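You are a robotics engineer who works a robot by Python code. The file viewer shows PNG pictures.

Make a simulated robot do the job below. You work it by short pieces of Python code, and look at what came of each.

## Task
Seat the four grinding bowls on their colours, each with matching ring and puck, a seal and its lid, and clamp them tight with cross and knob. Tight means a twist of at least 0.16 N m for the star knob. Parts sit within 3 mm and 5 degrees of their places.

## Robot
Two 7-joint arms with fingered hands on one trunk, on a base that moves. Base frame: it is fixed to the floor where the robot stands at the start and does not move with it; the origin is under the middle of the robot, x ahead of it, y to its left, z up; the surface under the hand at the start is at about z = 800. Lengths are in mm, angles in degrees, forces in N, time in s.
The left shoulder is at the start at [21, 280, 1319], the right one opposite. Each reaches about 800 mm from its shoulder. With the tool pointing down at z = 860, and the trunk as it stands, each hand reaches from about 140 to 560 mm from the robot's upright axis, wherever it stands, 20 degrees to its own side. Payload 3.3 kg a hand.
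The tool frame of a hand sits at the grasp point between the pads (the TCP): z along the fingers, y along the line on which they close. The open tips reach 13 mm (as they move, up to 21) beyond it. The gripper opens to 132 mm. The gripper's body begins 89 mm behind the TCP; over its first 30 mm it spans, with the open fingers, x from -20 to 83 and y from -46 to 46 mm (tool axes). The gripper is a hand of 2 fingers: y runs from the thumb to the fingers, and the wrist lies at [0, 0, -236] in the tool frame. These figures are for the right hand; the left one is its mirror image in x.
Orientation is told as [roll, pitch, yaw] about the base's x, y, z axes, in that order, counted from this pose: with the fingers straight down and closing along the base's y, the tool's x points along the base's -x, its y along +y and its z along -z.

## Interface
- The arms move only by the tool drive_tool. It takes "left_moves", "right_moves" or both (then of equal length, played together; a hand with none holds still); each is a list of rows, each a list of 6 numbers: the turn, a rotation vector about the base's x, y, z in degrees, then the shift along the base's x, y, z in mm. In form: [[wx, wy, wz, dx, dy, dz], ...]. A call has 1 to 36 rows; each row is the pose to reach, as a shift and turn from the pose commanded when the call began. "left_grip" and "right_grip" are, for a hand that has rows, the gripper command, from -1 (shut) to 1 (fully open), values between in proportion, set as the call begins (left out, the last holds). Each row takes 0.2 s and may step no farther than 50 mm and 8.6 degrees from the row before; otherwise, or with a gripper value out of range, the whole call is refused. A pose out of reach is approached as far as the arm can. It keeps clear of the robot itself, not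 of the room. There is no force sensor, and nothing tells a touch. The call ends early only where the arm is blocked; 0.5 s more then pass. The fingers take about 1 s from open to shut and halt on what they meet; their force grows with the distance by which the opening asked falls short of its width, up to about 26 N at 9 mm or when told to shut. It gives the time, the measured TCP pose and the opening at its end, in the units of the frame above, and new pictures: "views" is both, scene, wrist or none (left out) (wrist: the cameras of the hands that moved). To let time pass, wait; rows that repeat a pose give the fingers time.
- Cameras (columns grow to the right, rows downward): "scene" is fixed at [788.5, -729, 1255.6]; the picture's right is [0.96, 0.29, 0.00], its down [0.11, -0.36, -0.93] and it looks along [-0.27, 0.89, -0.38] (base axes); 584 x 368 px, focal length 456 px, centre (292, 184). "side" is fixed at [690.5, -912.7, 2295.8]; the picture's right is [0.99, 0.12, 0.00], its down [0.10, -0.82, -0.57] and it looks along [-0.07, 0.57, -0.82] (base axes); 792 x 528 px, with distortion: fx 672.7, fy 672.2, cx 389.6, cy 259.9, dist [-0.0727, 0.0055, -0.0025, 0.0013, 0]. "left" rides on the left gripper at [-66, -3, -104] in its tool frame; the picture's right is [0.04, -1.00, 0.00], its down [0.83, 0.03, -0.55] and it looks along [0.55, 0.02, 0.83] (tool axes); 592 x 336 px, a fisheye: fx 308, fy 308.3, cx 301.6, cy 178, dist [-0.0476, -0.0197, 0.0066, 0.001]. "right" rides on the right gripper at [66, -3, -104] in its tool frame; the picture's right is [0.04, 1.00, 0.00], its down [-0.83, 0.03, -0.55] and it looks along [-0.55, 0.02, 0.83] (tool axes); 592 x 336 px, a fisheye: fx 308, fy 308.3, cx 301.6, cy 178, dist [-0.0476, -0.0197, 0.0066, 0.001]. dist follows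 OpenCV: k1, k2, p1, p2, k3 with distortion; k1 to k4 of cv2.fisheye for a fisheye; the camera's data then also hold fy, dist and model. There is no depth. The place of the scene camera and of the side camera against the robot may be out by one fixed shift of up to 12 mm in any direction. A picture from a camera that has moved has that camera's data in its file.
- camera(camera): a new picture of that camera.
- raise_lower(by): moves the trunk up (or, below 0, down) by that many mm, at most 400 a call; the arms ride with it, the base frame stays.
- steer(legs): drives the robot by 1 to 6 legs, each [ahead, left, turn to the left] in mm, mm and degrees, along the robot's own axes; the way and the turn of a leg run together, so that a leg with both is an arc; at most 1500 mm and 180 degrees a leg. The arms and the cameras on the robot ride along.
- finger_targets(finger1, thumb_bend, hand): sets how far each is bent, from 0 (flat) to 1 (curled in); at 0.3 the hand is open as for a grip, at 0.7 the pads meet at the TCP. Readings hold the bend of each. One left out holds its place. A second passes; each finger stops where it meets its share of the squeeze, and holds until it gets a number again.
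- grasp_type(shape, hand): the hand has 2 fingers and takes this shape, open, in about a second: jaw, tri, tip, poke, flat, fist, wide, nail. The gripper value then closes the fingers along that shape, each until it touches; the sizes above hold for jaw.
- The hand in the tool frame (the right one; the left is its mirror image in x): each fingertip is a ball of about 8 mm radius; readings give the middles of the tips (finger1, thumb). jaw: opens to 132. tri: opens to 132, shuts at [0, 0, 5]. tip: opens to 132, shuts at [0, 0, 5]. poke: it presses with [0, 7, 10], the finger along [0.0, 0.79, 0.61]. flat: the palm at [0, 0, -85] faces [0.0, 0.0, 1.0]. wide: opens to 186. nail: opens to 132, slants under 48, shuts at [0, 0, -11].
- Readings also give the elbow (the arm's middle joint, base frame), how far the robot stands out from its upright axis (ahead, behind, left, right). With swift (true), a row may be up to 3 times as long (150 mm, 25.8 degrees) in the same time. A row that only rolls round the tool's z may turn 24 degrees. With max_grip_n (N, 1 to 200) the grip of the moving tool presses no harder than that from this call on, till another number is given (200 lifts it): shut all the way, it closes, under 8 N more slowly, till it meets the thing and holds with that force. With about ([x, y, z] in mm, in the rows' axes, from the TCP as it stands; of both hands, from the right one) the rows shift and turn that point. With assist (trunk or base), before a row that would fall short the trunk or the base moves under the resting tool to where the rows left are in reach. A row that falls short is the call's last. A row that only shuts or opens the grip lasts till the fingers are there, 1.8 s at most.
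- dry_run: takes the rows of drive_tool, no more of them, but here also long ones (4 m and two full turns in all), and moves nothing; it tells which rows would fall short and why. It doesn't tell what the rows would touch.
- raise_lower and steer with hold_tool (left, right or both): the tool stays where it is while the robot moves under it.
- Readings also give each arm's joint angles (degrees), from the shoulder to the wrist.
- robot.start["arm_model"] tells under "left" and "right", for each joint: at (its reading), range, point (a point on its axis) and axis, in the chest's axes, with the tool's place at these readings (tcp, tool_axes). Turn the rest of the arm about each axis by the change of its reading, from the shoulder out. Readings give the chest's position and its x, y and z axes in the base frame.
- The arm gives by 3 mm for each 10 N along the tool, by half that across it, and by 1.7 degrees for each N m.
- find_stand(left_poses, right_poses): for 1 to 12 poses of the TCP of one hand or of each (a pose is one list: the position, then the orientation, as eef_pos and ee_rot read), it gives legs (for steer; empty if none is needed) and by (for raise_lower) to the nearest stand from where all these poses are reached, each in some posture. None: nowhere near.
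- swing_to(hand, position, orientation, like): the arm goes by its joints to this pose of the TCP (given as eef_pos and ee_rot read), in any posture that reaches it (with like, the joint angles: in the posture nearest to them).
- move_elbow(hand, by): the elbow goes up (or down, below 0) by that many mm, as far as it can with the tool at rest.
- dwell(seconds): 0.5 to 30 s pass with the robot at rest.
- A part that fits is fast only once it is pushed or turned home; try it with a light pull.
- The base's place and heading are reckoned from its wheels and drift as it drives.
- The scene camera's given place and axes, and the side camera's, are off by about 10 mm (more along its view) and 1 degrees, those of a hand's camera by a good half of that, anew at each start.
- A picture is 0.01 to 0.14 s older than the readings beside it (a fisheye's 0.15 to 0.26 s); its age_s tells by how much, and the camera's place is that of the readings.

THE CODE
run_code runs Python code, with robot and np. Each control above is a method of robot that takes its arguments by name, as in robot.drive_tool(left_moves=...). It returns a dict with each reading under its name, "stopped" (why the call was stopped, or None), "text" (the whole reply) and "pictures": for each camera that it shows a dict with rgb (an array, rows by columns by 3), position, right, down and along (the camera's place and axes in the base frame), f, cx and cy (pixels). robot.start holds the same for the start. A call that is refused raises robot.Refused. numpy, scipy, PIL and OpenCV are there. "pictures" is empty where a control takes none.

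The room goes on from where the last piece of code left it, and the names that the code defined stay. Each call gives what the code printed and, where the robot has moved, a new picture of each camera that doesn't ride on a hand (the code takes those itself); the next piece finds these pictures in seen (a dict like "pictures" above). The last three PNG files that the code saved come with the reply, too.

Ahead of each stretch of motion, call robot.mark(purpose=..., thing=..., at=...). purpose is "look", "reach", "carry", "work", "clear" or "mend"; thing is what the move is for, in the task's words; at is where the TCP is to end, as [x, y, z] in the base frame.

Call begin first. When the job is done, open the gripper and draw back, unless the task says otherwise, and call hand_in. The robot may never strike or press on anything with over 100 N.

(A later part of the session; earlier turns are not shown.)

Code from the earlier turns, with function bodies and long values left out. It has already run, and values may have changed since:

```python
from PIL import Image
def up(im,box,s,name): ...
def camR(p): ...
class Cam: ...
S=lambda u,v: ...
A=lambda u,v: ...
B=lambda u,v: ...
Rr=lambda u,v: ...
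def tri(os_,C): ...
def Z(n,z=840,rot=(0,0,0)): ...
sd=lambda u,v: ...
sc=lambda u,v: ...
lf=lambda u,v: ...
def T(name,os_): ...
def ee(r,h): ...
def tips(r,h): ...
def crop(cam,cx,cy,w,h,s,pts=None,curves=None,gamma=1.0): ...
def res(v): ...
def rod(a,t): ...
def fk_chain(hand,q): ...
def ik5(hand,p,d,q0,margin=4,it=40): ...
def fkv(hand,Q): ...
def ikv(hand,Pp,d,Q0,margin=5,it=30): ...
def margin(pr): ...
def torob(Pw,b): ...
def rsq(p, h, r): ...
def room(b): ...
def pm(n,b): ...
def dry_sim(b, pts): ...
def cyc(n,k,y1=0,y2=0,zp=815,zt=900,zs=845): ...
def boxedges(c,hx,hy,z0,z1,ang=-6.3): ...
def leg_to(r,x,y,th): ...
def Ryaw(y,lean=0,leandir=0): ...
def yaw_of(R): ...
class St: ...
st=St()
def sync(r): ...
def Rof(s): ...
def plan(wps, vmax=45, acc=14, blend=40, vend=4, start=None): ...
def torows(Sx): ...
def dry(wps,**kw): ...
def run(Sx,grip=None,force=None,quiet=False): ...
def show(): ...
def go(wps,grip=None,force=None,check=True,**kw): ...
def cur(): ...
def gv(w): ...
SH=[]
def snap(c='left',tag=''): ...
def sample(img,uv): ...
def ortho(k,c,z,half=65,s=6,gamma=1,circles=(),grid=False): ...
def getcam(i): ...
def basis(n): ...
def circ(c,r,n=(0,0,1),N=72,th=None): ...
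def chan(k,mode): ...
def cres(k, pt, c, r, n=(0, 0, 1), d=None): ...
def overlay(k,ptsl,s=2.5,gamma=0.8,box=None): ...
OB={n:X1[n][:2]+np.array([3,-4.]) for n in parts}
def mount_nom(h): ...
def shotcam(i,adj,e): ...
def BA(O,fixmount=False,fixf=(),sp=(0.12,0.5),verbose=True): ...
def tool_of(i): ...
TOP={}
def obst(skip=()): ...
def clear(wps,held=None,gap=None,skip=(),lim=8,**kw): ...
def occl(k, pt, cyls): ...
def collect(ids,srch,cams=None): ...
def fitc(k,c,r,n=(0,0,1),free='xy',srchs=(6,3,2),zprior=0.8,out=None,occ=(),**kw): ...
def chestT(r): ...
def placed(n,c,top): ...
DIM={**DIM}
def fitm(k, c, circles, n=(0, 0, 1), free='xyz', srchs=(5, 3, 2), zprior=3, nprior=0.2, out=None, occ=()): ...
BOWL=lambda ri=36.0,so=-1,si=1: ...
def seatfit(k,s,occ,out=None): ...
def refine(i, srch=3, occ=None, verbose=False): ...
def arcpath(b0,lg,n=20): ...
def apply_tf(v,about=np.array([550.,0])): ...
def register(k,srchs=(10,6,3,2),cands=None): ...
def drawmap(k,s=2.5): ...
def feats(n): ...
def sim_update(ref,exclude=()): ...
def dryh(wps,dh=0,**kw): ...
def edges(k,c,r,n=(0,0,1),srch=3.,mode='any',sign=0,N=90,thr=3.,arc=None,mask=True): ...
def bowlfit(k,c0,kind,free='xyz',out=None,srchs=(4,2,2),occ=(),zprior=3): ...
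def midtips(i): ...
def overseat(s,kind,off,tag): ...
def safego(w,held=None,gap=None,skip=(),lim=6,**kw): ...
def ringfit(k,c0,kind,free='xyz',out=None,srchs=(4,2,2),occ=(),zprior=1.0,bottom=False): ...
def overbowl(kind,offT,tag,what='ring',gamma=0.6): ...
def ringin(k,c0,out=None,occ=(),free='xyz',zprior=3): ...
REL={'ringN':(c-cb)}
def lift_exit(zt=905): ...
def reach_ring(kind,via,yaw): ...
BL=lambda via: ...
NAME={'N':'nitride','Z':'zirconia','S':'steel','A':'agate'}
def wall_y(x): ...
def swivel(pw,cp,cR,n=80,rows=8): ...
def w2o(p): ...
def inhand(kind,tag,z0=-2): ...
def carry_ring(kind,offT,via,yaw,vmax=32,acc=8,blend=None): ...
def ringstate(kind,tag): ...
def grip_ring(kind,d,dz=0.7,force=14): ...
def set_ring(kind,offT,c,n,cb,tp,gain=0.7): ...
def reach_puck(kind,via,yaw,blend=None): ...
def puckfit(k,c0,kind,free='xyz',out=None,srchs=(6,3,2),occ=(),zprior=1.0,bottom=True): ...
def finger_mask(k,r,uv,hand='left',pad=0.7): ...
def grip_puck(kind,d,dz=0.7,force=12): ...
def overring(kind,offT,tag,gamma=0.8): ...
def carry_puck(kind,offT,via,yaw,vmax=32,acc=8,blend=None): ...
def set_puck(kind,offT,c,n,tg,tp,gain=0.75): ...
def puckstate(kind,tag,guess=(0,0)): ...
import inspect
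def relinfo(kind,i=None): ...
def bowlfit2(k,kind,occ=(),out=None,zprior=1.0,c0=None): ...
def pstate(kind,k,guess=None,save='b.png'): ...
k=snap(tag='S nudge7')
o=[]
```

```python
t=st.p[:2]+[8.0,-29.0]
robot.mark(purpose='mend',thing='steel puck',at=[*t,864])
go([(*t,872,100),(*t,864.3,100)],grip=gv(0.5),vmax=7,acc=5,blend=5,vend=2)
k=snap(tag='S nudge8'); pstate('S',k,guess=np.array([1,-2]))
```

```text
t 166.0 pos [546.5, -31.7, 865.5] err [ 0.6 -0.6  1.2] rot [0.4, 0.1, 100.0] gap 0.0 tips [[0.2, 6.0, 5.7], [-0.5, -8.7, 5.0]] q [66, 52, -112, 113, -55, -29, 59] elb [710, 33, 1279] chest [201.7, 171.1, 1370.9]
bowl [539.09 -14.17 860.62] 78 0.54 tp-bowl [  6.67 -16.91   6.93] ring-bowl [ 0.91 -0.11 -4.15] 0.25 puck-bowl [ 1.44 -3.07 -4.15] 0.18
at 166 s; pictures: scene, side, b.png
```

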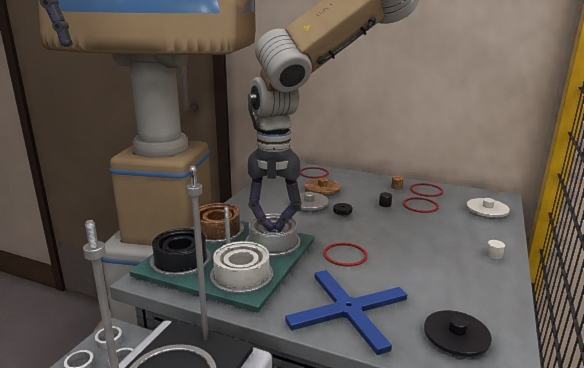

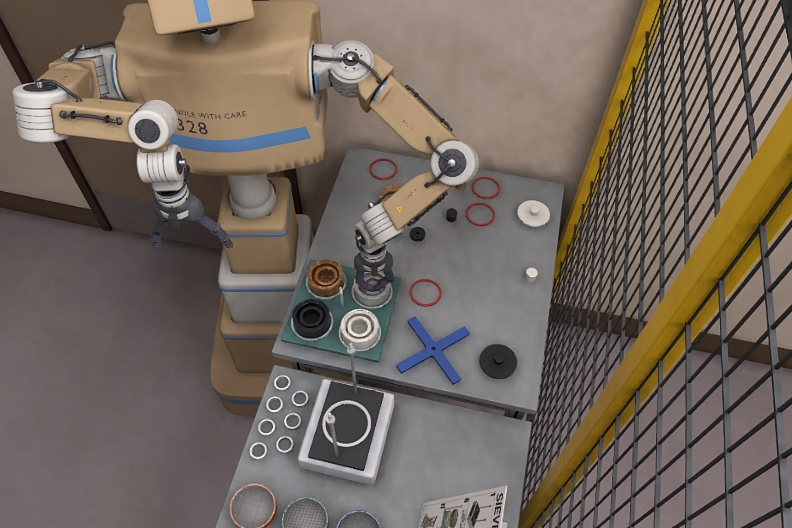

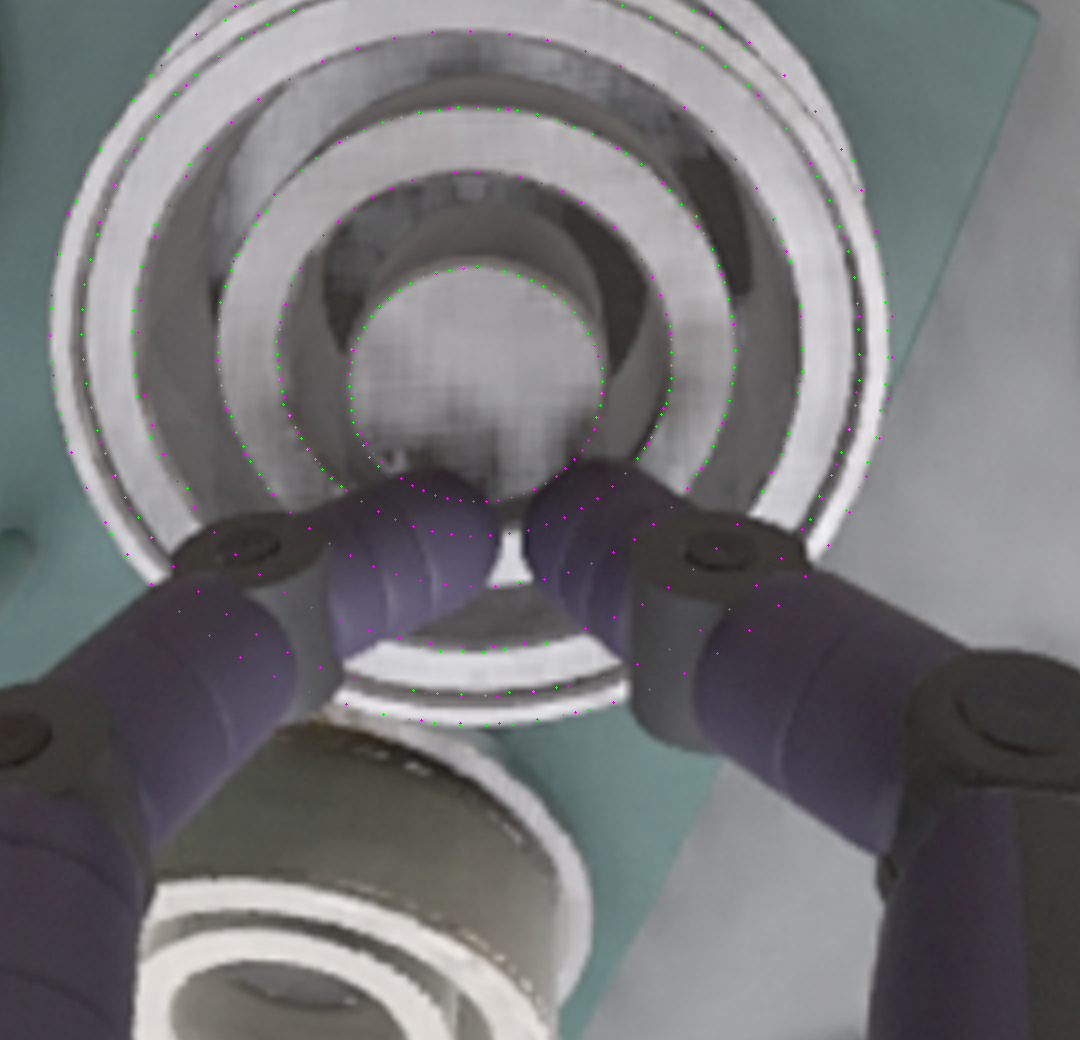

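```python
u=np.array([-0.38,0.92,0,0,0,0])
run([cur()+1.1*u+[0,0,-0.2,0,0,0],cur()+2.2*u+[0,0,-0.3,0,0,0],cur()+3.3*u+[0,0,-0.3,0,0,0]])
k=snap(tag='S nudge9'); pstate('S',k,guess=np.array([1,-1.5]))
```

```text
t 167.1 pos [544.5, -29.7, 865.4] err [-0.1 -1.7  1.4] rot [0.1, 0.2, 100.2] gap 0.0 tips [[-0.6, 5.0, 4.9], [-0.4, -7.0, 3.9]] q [65, 52, -112, 113, -55, -30, 59] elb [711, 27, 1279] chest [202.2, 170.5, 1370.8]
bowl [538.18 -14.33 859.08] 70 0.6 tp-bowl [  6.2  -15.42   6.5 ] ring-bowl [ 0.94 -0.13 -4.2 ] 0.31 puck-bowl [ 1.44 -2.9  -4.2 ] 0.13
at 167 s; pictures: scene, side, b.png
```

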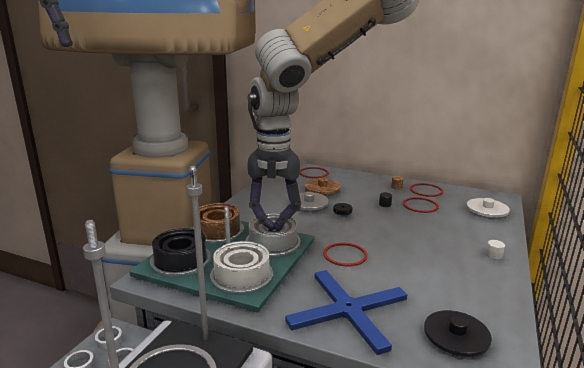

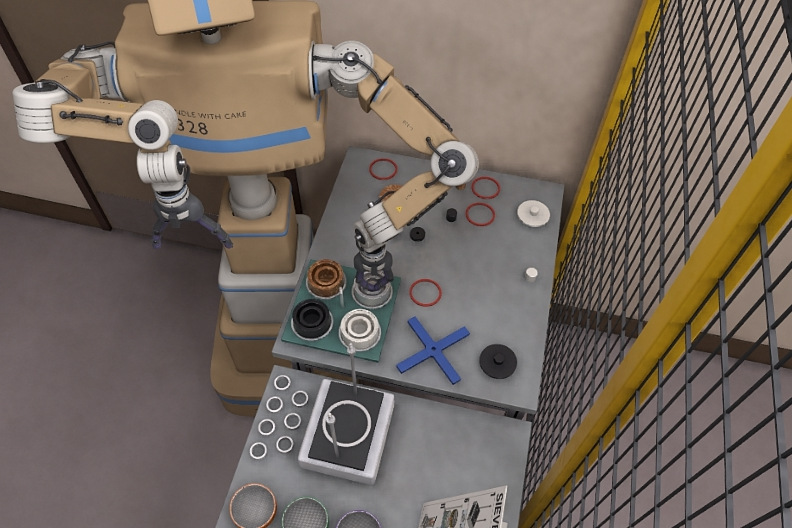

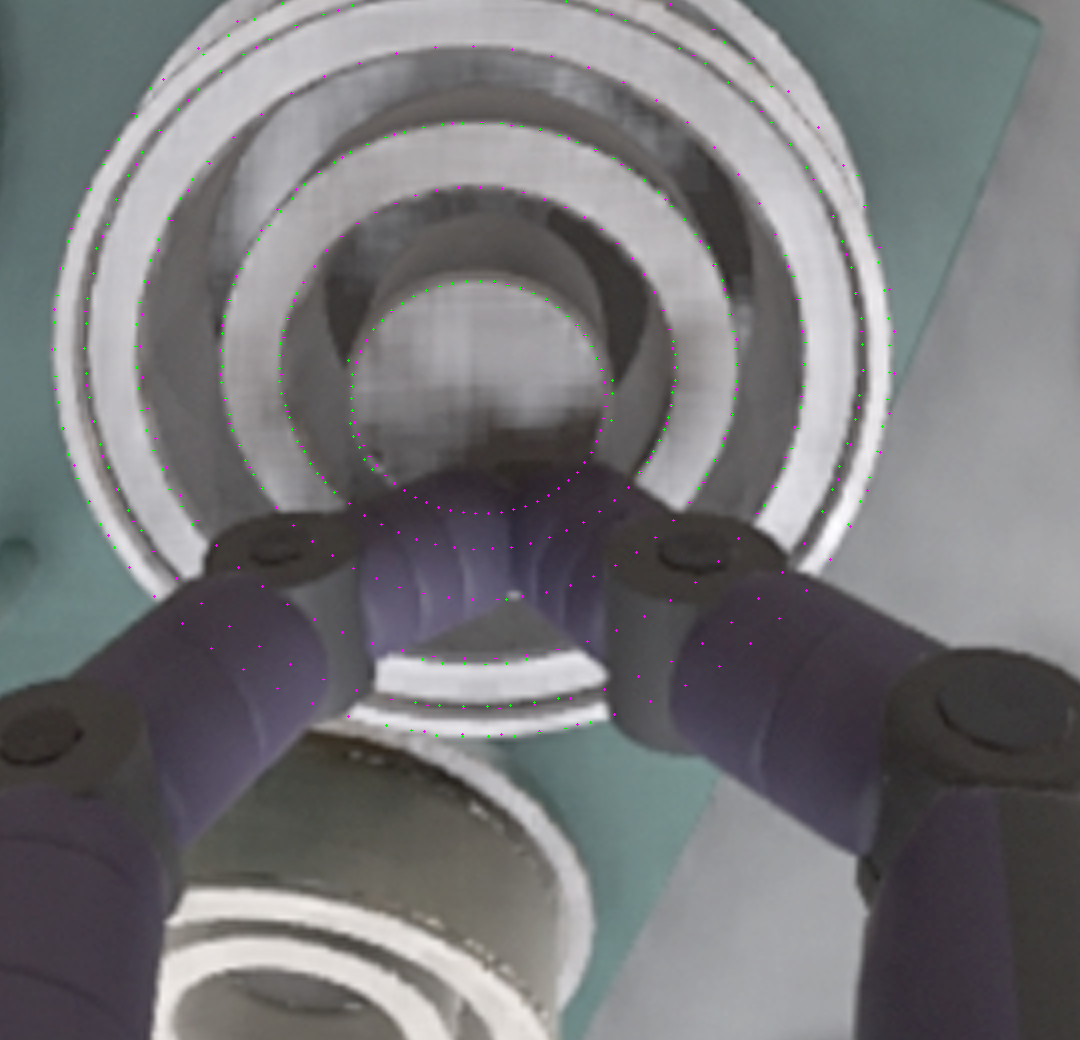

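```python
run([cur()+0.8*u,cur()+1.7*u])
k=snap(tag='S nudge10'); pstate('S',k,guess=np.array([1,-1.5]))
```

```text
t 168.0 pos [542.7, -27.9, 864.8] err [-1.3 -1.4  0.8] rot [0.2, 0.0, 100.1] gap 0.0 tips [[-0.6, 5.0, 4.9], [0.5, -6.7, 5.4]] q [65, 51, -112, 114, -55, -30, 60] elb [710, 31, 1278] chest [202.1, 170.5, 1370.8]
bowl [539.25 -14.82 858.66] 69 0.7 tp-bowl [  5.04 -13.12   6.12] ring-bowl [ 0.95 -0.1  -4.23] 0.28 puck-bowl [-0.22 -1.07 -4.23] 0.23
at 168 s; pictures: scene, side, b.png
```

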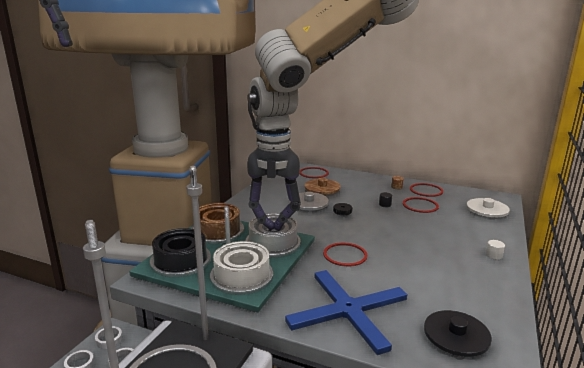

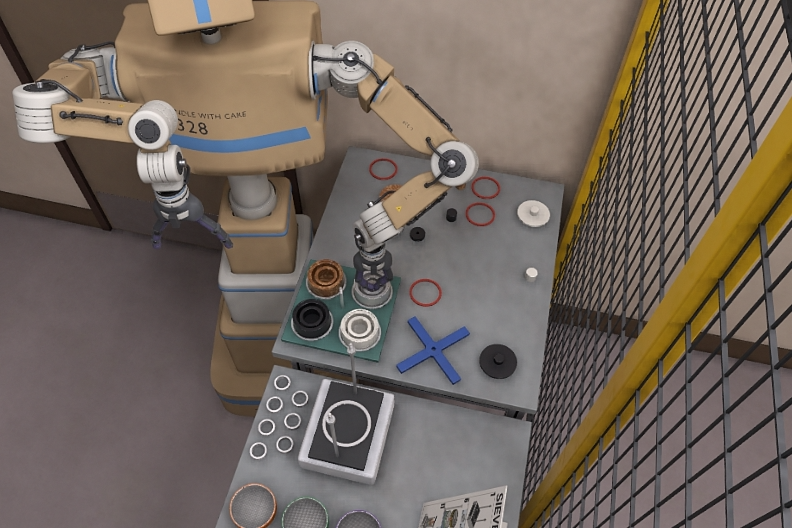

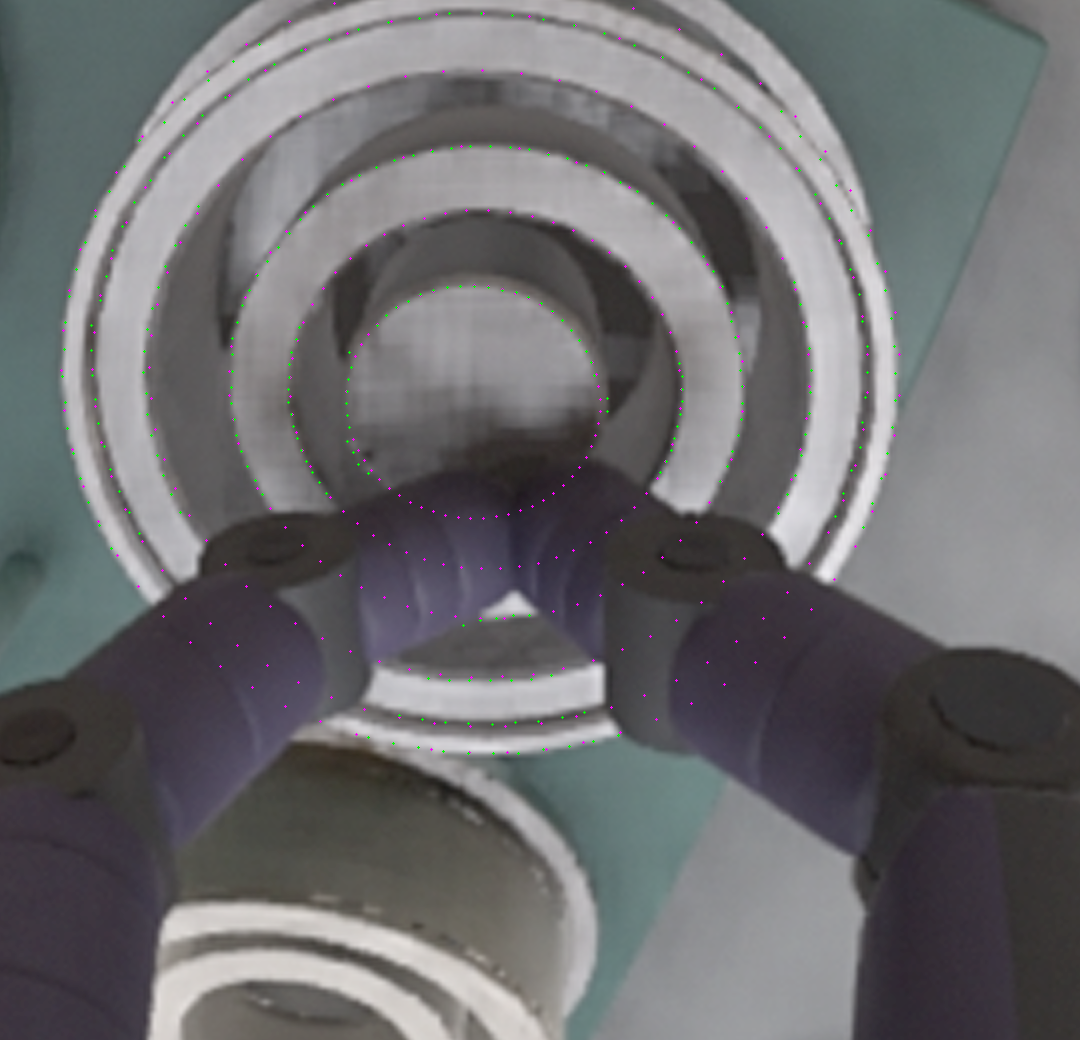

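```python
robot.mark(purpose='clear',thing='steel puck',at=[*st.p[:2],895])
go([(*(st.p[:2]+[0.2,-0.4]),872,100),(*(st.p[:2]+[0.2,-0.4]),895,100)],vmax=20,acc=8,blend=3)
k=snap(tag='S done'); pstate('S',k,guess=np.array([0,-0.5]))
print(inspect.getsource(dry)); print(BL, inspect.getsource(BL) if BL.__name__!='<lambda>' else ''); print({a:np.round(b,1).tolist() for a,b in OB.items()}); print(DIM,TOP)
```

```text
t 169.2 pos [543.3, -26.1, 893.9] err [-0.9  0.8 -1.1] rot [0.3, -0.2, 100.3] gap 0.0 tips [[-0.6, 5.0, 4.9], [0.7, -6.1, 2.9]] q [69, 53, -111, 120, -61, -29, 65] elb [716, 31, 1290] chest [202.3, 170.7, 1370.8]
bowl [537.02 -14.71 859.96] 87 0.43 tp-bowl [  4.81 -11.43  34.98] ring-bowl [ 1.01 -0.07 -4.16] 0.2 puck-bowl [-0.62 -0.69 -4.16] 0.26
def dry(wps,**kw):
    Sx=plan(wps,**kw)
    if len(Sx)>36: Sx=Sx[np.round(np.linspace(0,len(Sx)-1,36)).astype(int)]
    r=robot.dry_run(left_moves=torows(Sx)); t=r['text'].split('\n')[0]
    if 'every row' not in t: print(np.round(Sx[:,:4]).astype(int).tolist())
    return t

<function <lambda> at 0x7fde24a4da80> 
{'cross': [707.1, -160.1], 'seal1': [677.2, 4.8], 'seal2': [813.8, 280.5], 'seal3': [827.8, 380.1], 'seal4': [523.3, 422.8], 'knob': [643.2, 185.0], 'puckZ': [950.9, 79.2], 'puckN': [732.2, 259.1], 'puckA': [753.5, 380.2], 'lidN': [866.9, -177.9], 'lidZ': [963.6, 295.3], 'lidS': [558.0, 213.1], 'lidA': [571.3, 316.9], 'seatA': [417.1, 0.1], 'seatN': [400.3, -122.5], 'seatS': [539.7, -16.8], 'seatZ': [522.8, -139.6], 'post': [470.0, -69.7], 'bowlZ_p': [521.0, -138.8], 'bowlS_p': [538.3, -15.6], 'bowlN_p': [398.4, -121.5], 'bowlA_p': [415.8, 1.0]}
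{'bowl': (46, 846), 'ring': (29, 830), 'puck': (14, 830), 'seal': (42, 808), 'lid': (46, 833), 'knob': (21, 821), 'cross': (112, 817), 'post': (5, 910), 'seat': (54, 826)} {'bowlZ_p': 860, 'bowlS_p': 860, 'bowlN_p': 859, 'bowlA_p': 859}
at 169 s; pictures: scene, side, b.png
```

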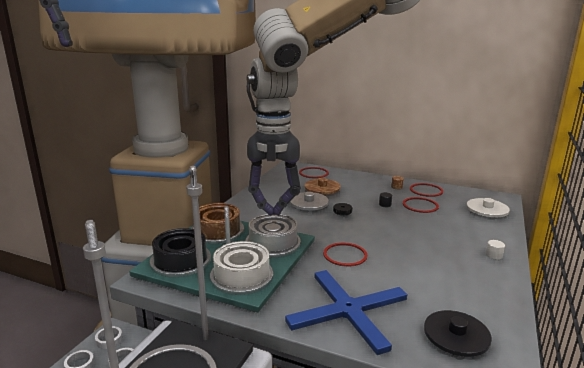

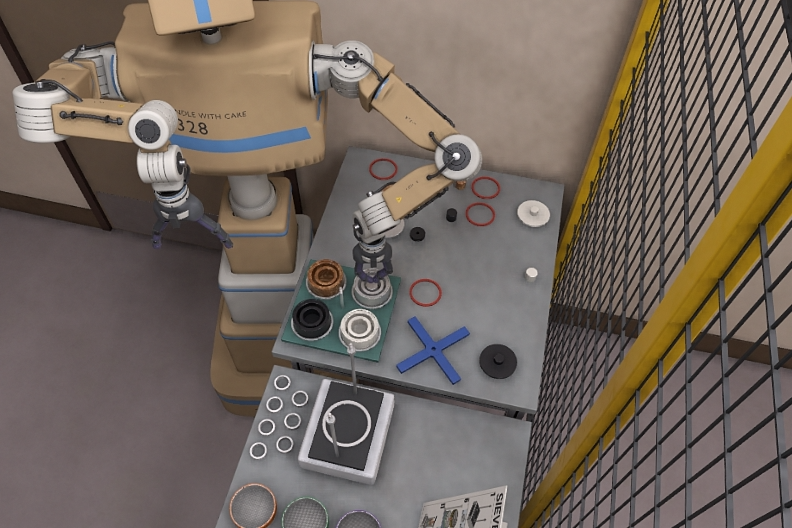

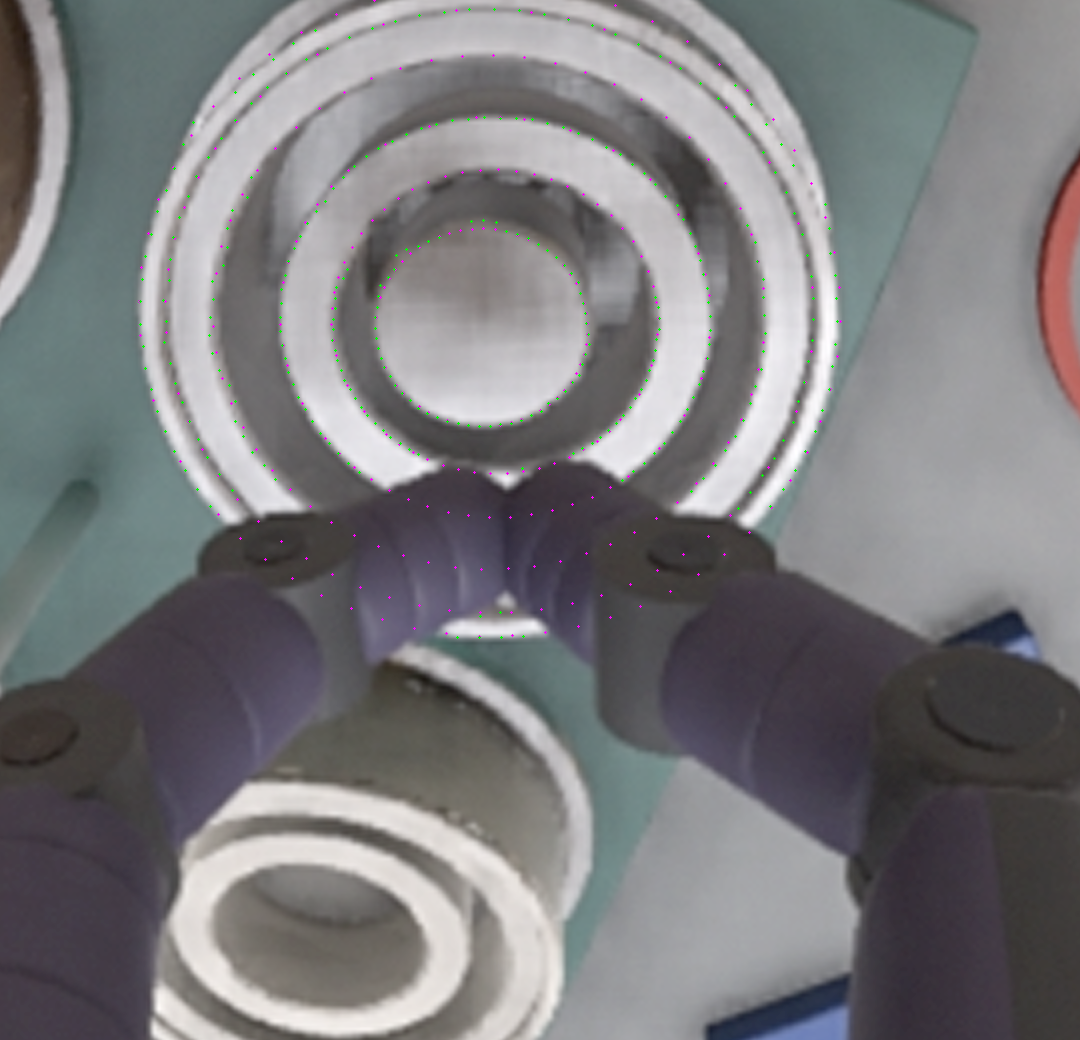

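```python
for i in range(76,87): print(i,SH[i]['tag'],tool_of(i)[0].round(1))
for i in range(77,86):
    if not SH[i]['tag'].startswith(('grip','lift','atP')): continue
    k=getcam(i); tp,tR=tool_of(i)
    for z in (828.3,):
        c,n,e=puckfit(k,[*tp[:2],z if tp[2]<835 else tp[2]-0.5],'S',free='xy',bottom=False,srchs=(8,4,2)); print(i,SH[i]['tag'],'xy only',(tR.T@(c-tp)).round(2),e)
        c,n,e=puckfit(k,c,'S',free='xyz',zprior=3); print('     xyz',(tR.T@(c-tp)).round(2),e)
        c,n,e=puckfit(k,c,'S',free='xyzn',zprior=3); print('     xyzn',(tR.T@(c-tp)).round(2),n.round(3),e)
```

```text
76 ringInA [ 4.153e+02 -4.000e-01  8.687e+02]
77 ringRelA [ 4.155e+02 -3.000e-01  8.685e+02]
78 hoverPS [695.6  77.5 848.4]
79 atPS [698.9  80.5 830. ]
80 gripPS [698.5  79.6 829.3]
81 liftPS [698.4  78.6 848.6]
82 puckOverS [538.4 -16.7 878.9]
83 puckInS [539.2 -14.8 867.6]
84 puckInS [539.4 -15.1 868.4]
85 puckInS [540.  -14.6 869.4]
86 puckRelS [539.7 -14.8 868.9]
79 atPS xy only [0.2  2.9  1.66] 0.17
     xyz [0.02 2.87 1.32] 0.16
     xyzn [0.13 2.89 1.52] [-0.007  0.006  1.   ] 0.16
80 gripPS xy only [1.13 0.73 1.04] 0.81
     xyz [-0.29  0.99 -1.43] 0.27
     xyzn [-0.24  0.99 -1.3 ] [0.003 0.009 1.   ] 0.21
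81 liftPS xy only [0.87 0.78 0.5 ] 0.79
     xyz [-0.26  0.91 -1.48] 0.25
     xyzn [-0.29  0.94 -1.5 ] [-0.006  0.003  1.   ] 0.23
at 169 s; pictures: none, as the robot has not moved
```

```python
ims=[]
for i in (81,82,83,84,85):
    k=getcam(i); tp,tR=tool_of(i); c=tp+tR@np.array([-0.27,0.95,-1.45]); out=[]
    if i>81:
        cb,sc,eb=bowlfit2(k,'S',occ=[(c[:2],15.5,c[2]-29,c[2]+0.5)],out=out)
        print(i,'fixed offT puck-bowl',(c-cb).round(2),sc,eb,'tilt',tR[:,2].round(3))
    c2,n,e=puckfit(k,c,'S',free='xy',srchs=(3,2,2),out=out); print('   refit xy',(tR.T@(c2-tp)).round(2),e)
    if i in(81,82,85): ims.append(overlay(k,out,s=5,gamma=0.8,box=(250,80,350,210)))
Image.fromarray(np.hstack(ims)).save('a.png')
```

```text
refit xy [-0.25  0.91 -1.45] 0.25
82 fixed offT puck-bowl [-1.09 -1.9  23.88] 77 0.57 tilt [-0.003  0.002 -1.   ]
   refit xy [-0.75  0.72 -1.45] 0.43
83 fixed offT puck-bowl [-0.25 -0.99 11.21] 61 0.84 tilt [-0.005  0.001 -1.   ]
   refit xy [-0.72  0.89 -1.45] 0.52
84 fixed offT puck-bowl [ 0.1  -0.67 10.5 ] 61 0.83 tilt [-0.005  0.001 -1.   ]
   refit xy [-0.72  0.84 -1.45] 0.66
85 fixed offT puck-bowl [ 1.03  0.39 10.06] 62 0.73 tilt [-0.004  0.001 -1.   ]
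   refit xy [-0.95  0.53 -1.45] 1.15
at 169 s; pictures: a.png
```

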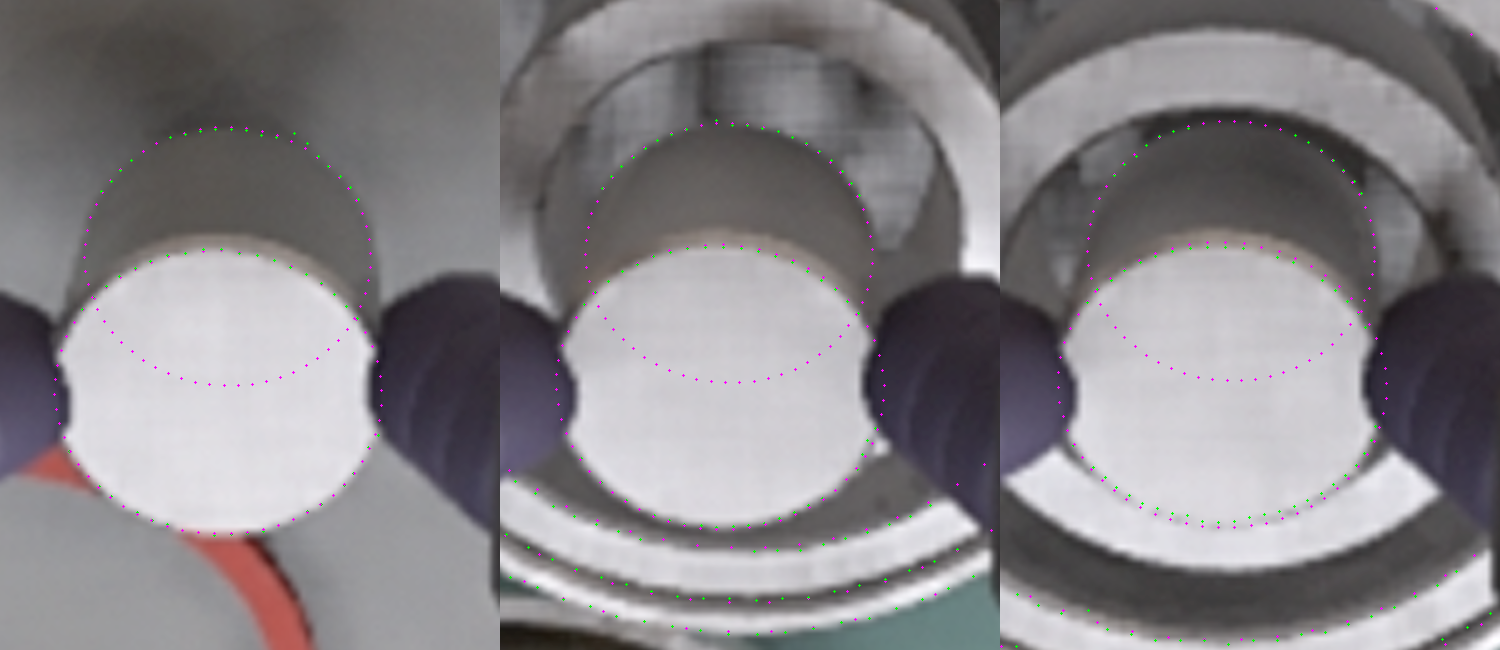

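```python
print(NAME)
for yaw in (115,130):
    w=[(640,70,897,105),(715,190,885,yaw),(*OB['puckN'],850,yaw)]
    print(yaw,dry(w,blend=60),clear(w,gap=44,skip=['puckN'],blend=60))
k,c,d=reach_puck('N',[(640,70,897,105),(715,200,880,115)],115,blend=[60,40])
```

```text
{'N': 'nitride', 'Z': 'zirconia', 'S': 'steel', 'A': 'agate'}
115 every row is in reach True
130 every row is in reach True
t 172.0 pos [732.4, 257.3, 850.6] err [ 0.2 -1.8  0.6] rot [0.4, 0.2, 114.8] gap 42.7 tips [[0.0, 30.1, 4.8], [-0.4, -28.9, 5.4]] q [36, 91, -138, 105, 13, -13, 15] elb [769, 226, 1354] chest [203.2, 172.8, 1374.3]
puck [733.25 264.15 828.3 ] 0.34 d [  2.02   5.02 -21.49]
at 172 s; pictures: scene, side, a.png
```

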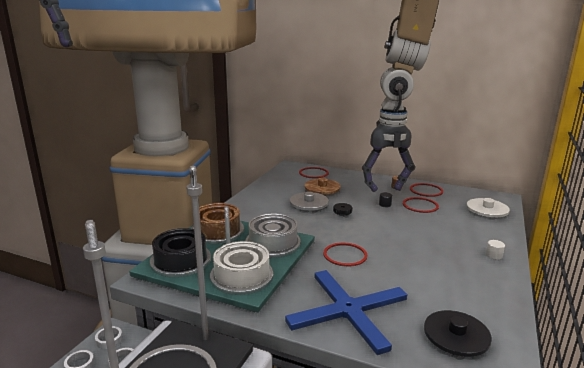

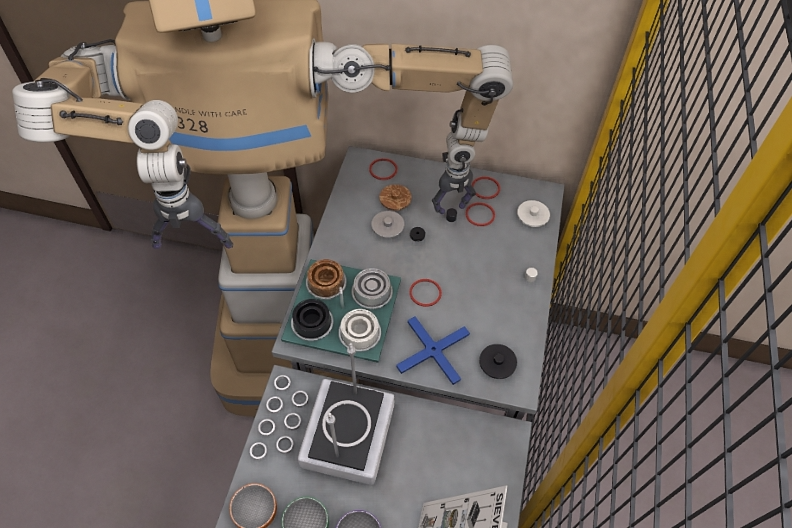

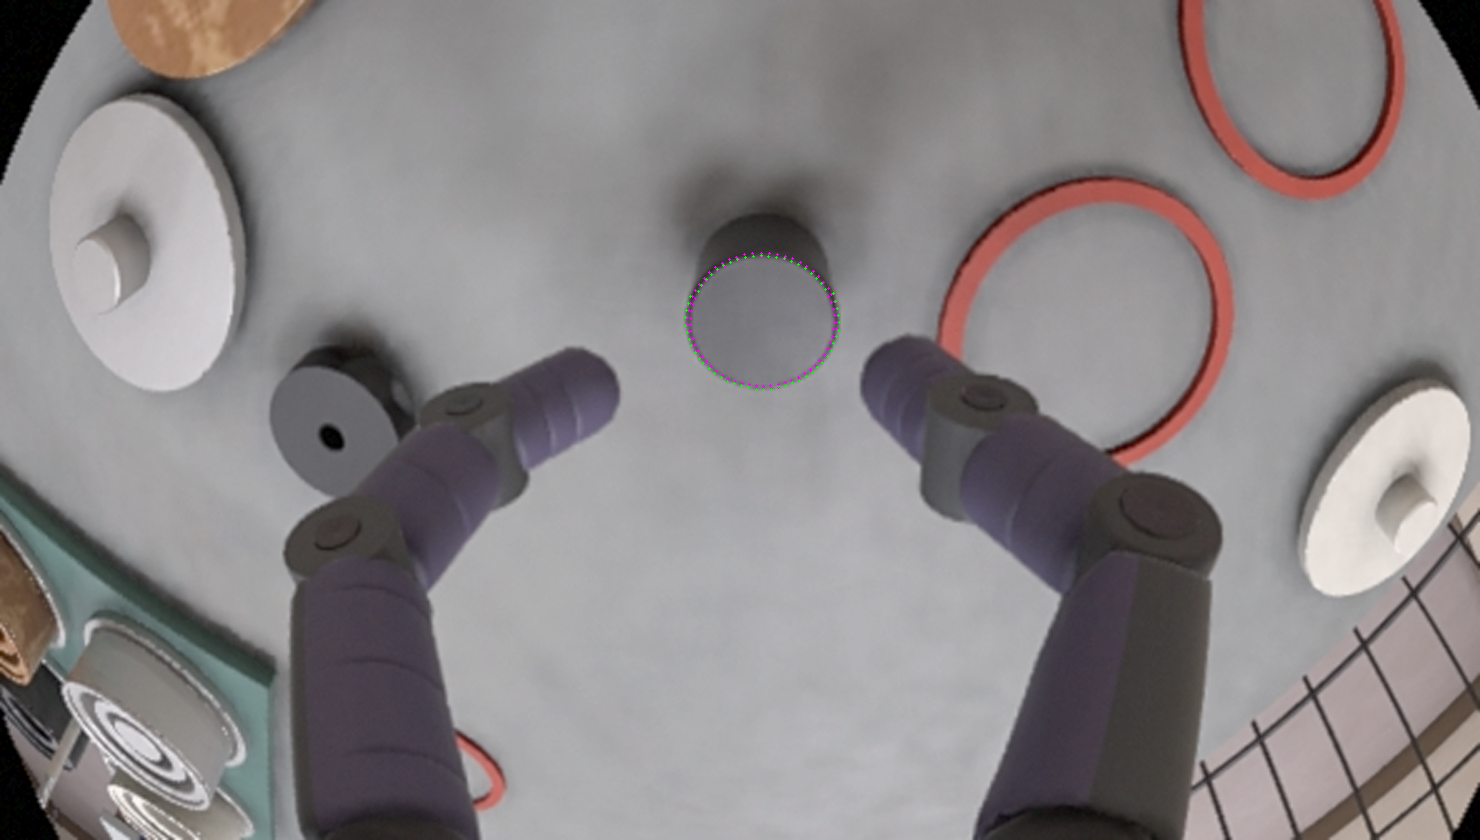

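```python
offT=grip_puck('N',d,force=10)
robot.mark(purpose='carry',thing='nitride puck',at=[*st.p[:2],850])
go([(*st.p[:2],850,st.yaw)],vmax=12,acc=4)
def inhand_puck(kind,offT,tag):
    k=snap(tag=tag); tp,tR=tool_of(k.id); out=[]
    c,n,e=puckfit(k,tp+tR@offT,kind,free='xyzn',zprior=2,out=out,srchs=(4,2,2)); o=tR.T@(c-tp); print('in hand',o.round(2),n.round(3),e)
    Image.fromarray(overlay(k,out,s=6,gamma=0.7,box=(240,70,360,215))).save('a.png'); return o,tR.T@n
offT,nT=inhand_puck('N',offT,'liftPN')
```

```text
t 173.1 pos [733.1, 264.3, 829.5] err [-1.1  0.2  0.3] rot [0.2, 0.2, 115.0] gap 42.7 tips [[0.0, 30.1, 4.8], [-0.4, -28.9, 5.4]] q [33, 85, -140, 99, 18, -13, 19] elb [767, 212, 1327] chest [203.2, 172.7, 1374.3]
  at puck [2.93 2.45 0.05] 0.3
t 173.6 pos [731.6, 262.1, 829.4] err [-1.9  0.6 -0.1] rot [0.2, 0.2, 115.0] gap 42.7 tips [[0.0, 30.1, 4.8], [-0.4, -28.9, 5.4]] q [33, 85, -140, 100, 17, -13, 19] elb [769, 210, 1330] chest [203.1, 172.7, 1374.3]
t 175.0 pos [731.8, 262.1, 829.3] err [-1.7  0.6 -0.2] rot [0.2, 0.2, 115.0] gap 26.8 tips [[-0.3, 21.6, 5.1], [-0.2, -20.4, 4.5]] q [33, 85, -140, 100, 17, -13, 19] elb [769, 210, 1330] chest [203.2, 172.7, 1374.3]
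  in hand [ 0.57  0.34 -0.47] 0.32
t 176.2 pos [732.0, 261.1, 850.1] err [-1.5 -0.4  0.1] rot [0.2, 0.2, 115.0] gap 26.8 tips [[-0.3, 21.6, 5.1], [-0.2, -20.4, 4.5]] q [35, 91, -138, 104, 14, -13, 15] elb [770, 226, 1352] chest [203.2, 172.8, 1374.3]
in hand [ 0.75  0.5  -0.22] [-0.004 -0.006  1.   ] 0.31
at 176 s; pictures: scene, side, b.png, a.png
```

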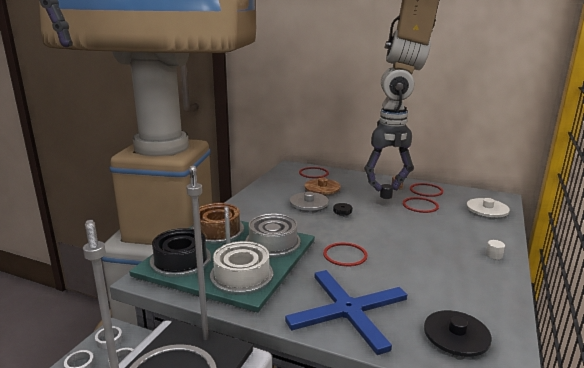

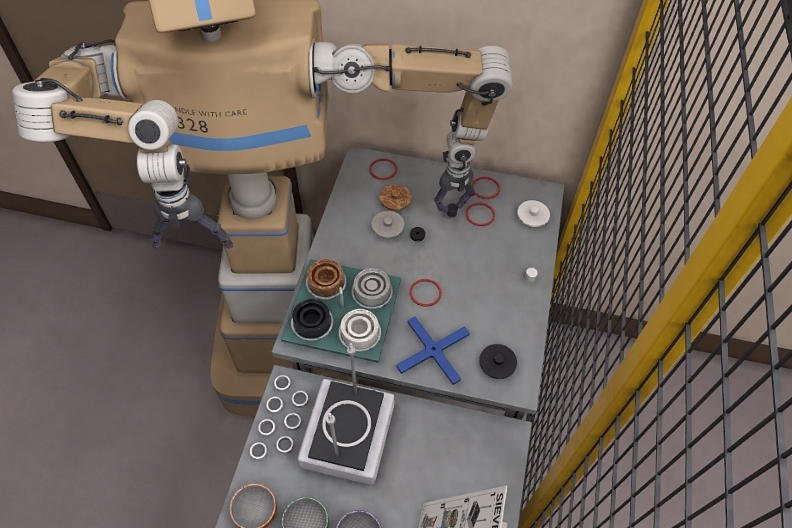

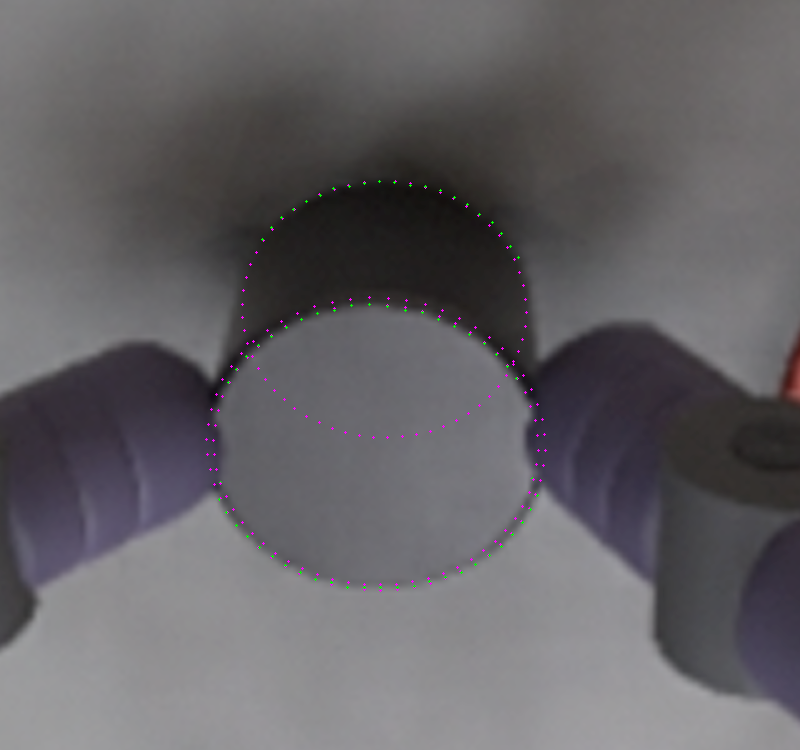

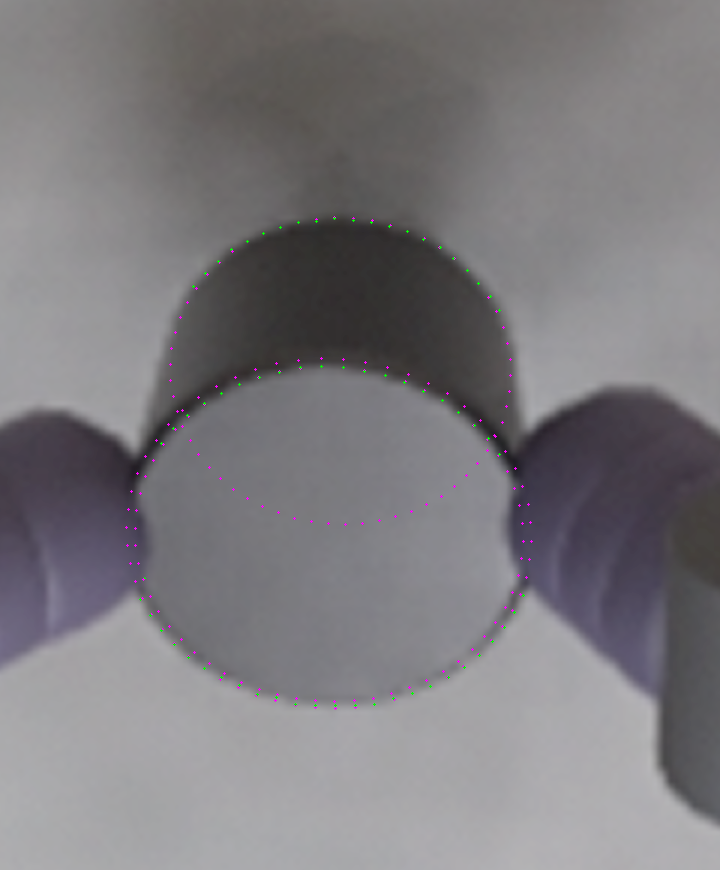

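```python
def overring(kind,offT,tag,gamma=0.7):
    k=snap(tag=tag); tp,tR=tool_of(k.id); out=[]
    cf=tp+tR@offT
    c,n,e=puckfit(k,cf,kind,free='xy',out=out,srchs=(3,2,2),bottom=False)
    c2,n2,e2=puckfit(k,cf,kind,free='xyz',zprior=2,srchs=(3,2,2),bottom=False)
    occ=[(c[:2],15.5,c[2]-29,c[2]+0.5)]
    cb,sc,eb=bowlfit2(k,kind,out=out,occ=occ)
    cr,_,er=ringin(k,cb+[*REL['ring'+kind][:2],-4.0],out=out,occ=occ,zprior=0.3)
    tg=np.r_[cb[:2]+0.3*(cr-cb)[:2],cr[2]]
    print('tp-bowl',(tp-cb).round(1),'bowl',cb.round(1),sc,eb,'ring-bowl',(cr-cb).round(2),er,'| delta fixed',(tg-cf).round(2),'xy',(tg-c).round(2),e,'xyz',(tg-c2).round(2),e2)
    Image.fromarray(overlay(k,out,s=4,gamma=gamma,box=(170,20,440,280))).save('a.png'); return k,(cf+c)/2,np.array([0,0,1.]),tg,tp
via=[(715,200,895,112),(640,-10,900,100),(520,-140,900,100),(420,-130,900,100)]
t=OB['bowlN_p']
w=via+[(*t,879,100)]
print(dry(w,blend=[30,60,50,20],vmax=32,acc=8),clear(w,held=(15,28),skip=['bowlN_p'],blend=[30,60,50,20]))
k,c,n,tg,tp=carry_puck('N',offT,via,100,vmax=38,acc=9,blend=[30,60,50,20])
```

```text
every row is in reach True
t 180.9 pos [400.3, -120.7, 877.3] err [ 1.5 -0.  -1.7] rot [0.2, -0.2, 99.9] gap 27.1 tips [[-0.3, 21.6, 5.1], [-0.2, -20.4, 4.5]] q [64, 20, -99, 91, -72, -24, 73] elb [581, -58, 1250] chest [202.3, 170.5, 1374.3]
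tp-bowl [ 1.6  0.7 19.7] bowl [ 398.3 -121.8  859.1] 89 0.41 ring-bowl [ 0.44 -0.15 -3.71] 0.33 | delta fixed [ -1.07   0.1  -23.61] xy [ -0.94   0.05 -23.61] 0.45 xyz [ -0.89   0.4  -22.96] 0.29
at 181 s; pictures: scene, side, a.png
```

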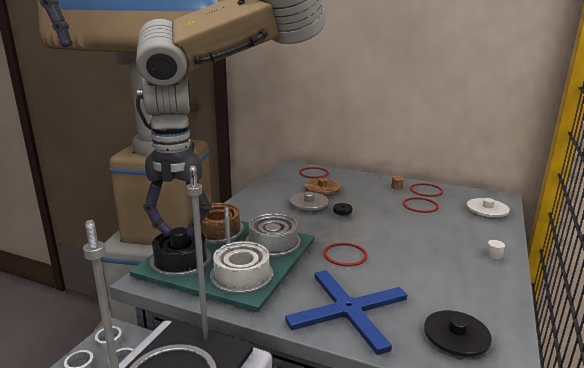

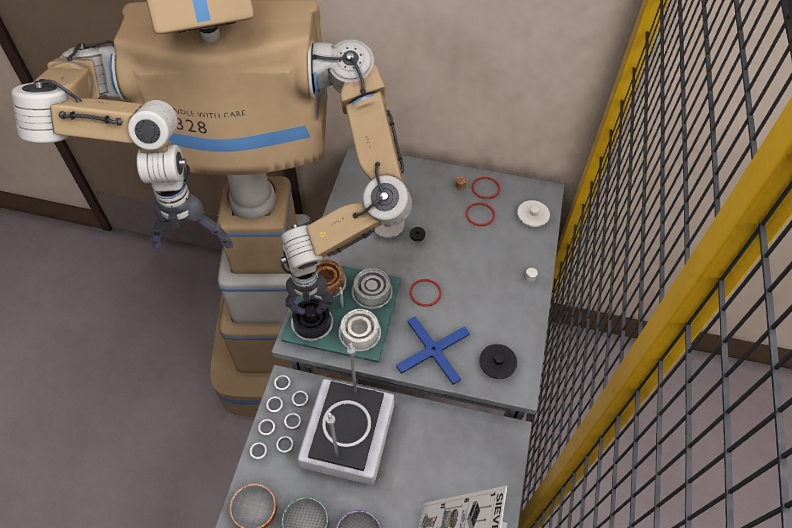

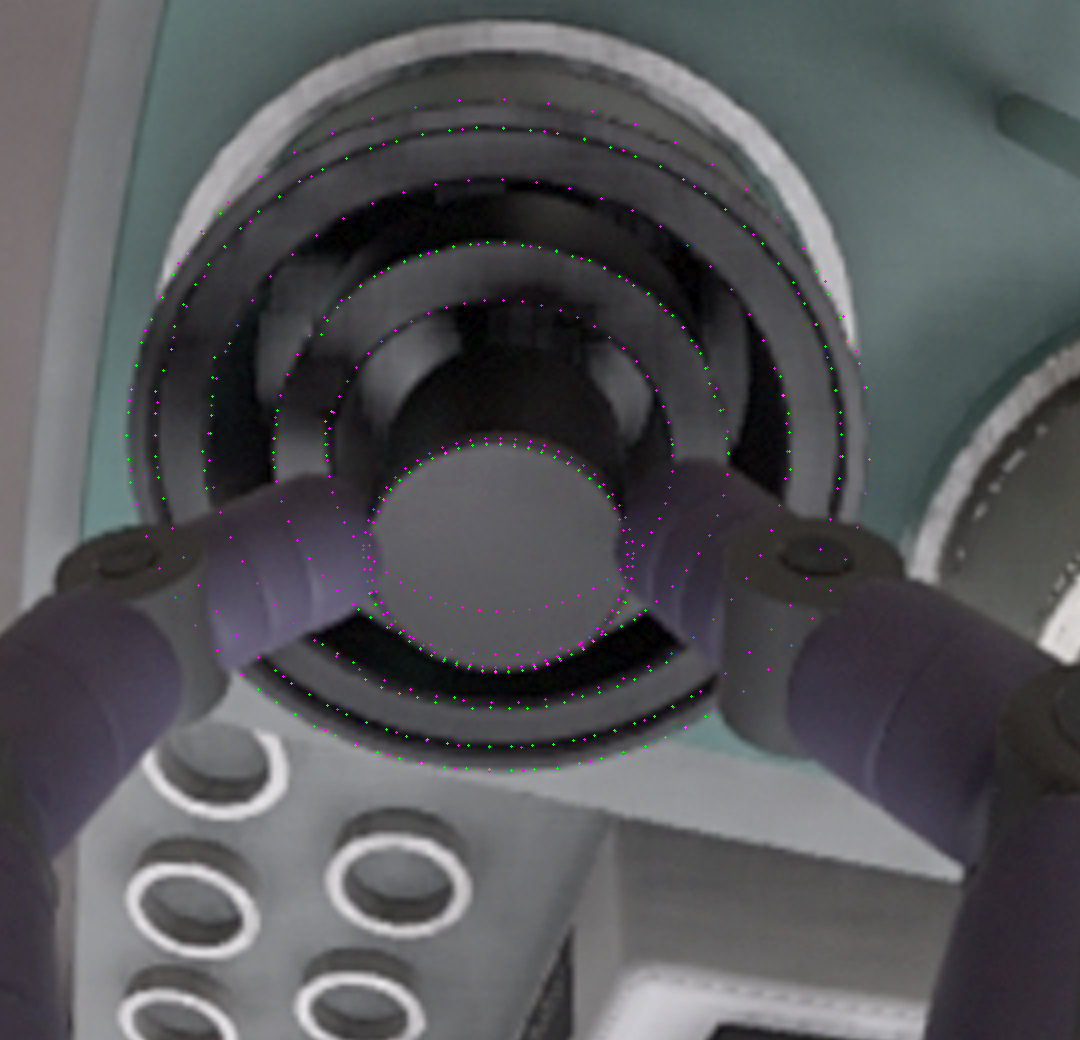

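```python
def lower_puck(kind,offT,c,tg,tp,gain=0.75):
    t=st.p[:2]+gain*(tg-c)[:2]; z=st.p[2]+(tg[2]+13.0)-tp[2]; y=st.yaw
    go([(*t,z+5,y),(*t,z,y)],vmax=6,acc=4,vend=2)
    return overring(kind,offT,'puckIn'+kind)
k,c,n,tg,tp=lower_puck('N',offT,c,tg,tp)
```

```text
t 182.6 pos [398.4, -121.1, 867.9] err [ 0.4 -0.5 -0.7] rot [0.2, -0.2, 99.9] gap 27.1 tips [[-0.3, 21.6, 5.1], [-0.2, -20.4, 4.5]] q [63, 20, -100, 90, -70, -25, 72] elb [578, -59, 1244] chest [202.2, 170.4, 1374.3]
tp-bowl [-0.8  1.2  9.5] bowl [ 398.6 -122.2  858.3] 85 0.43 ring-bowl [ 0.31 -0.04 -3.42] 0.22 | delta fixed [  1.26  -0.37 -13.15] xy [  1.48  -0.39 -13.15] 0.25 xyz [  1.5   -0.18 -12.77] 0.2
at 183 s; pictures: scene, side, a.png
```

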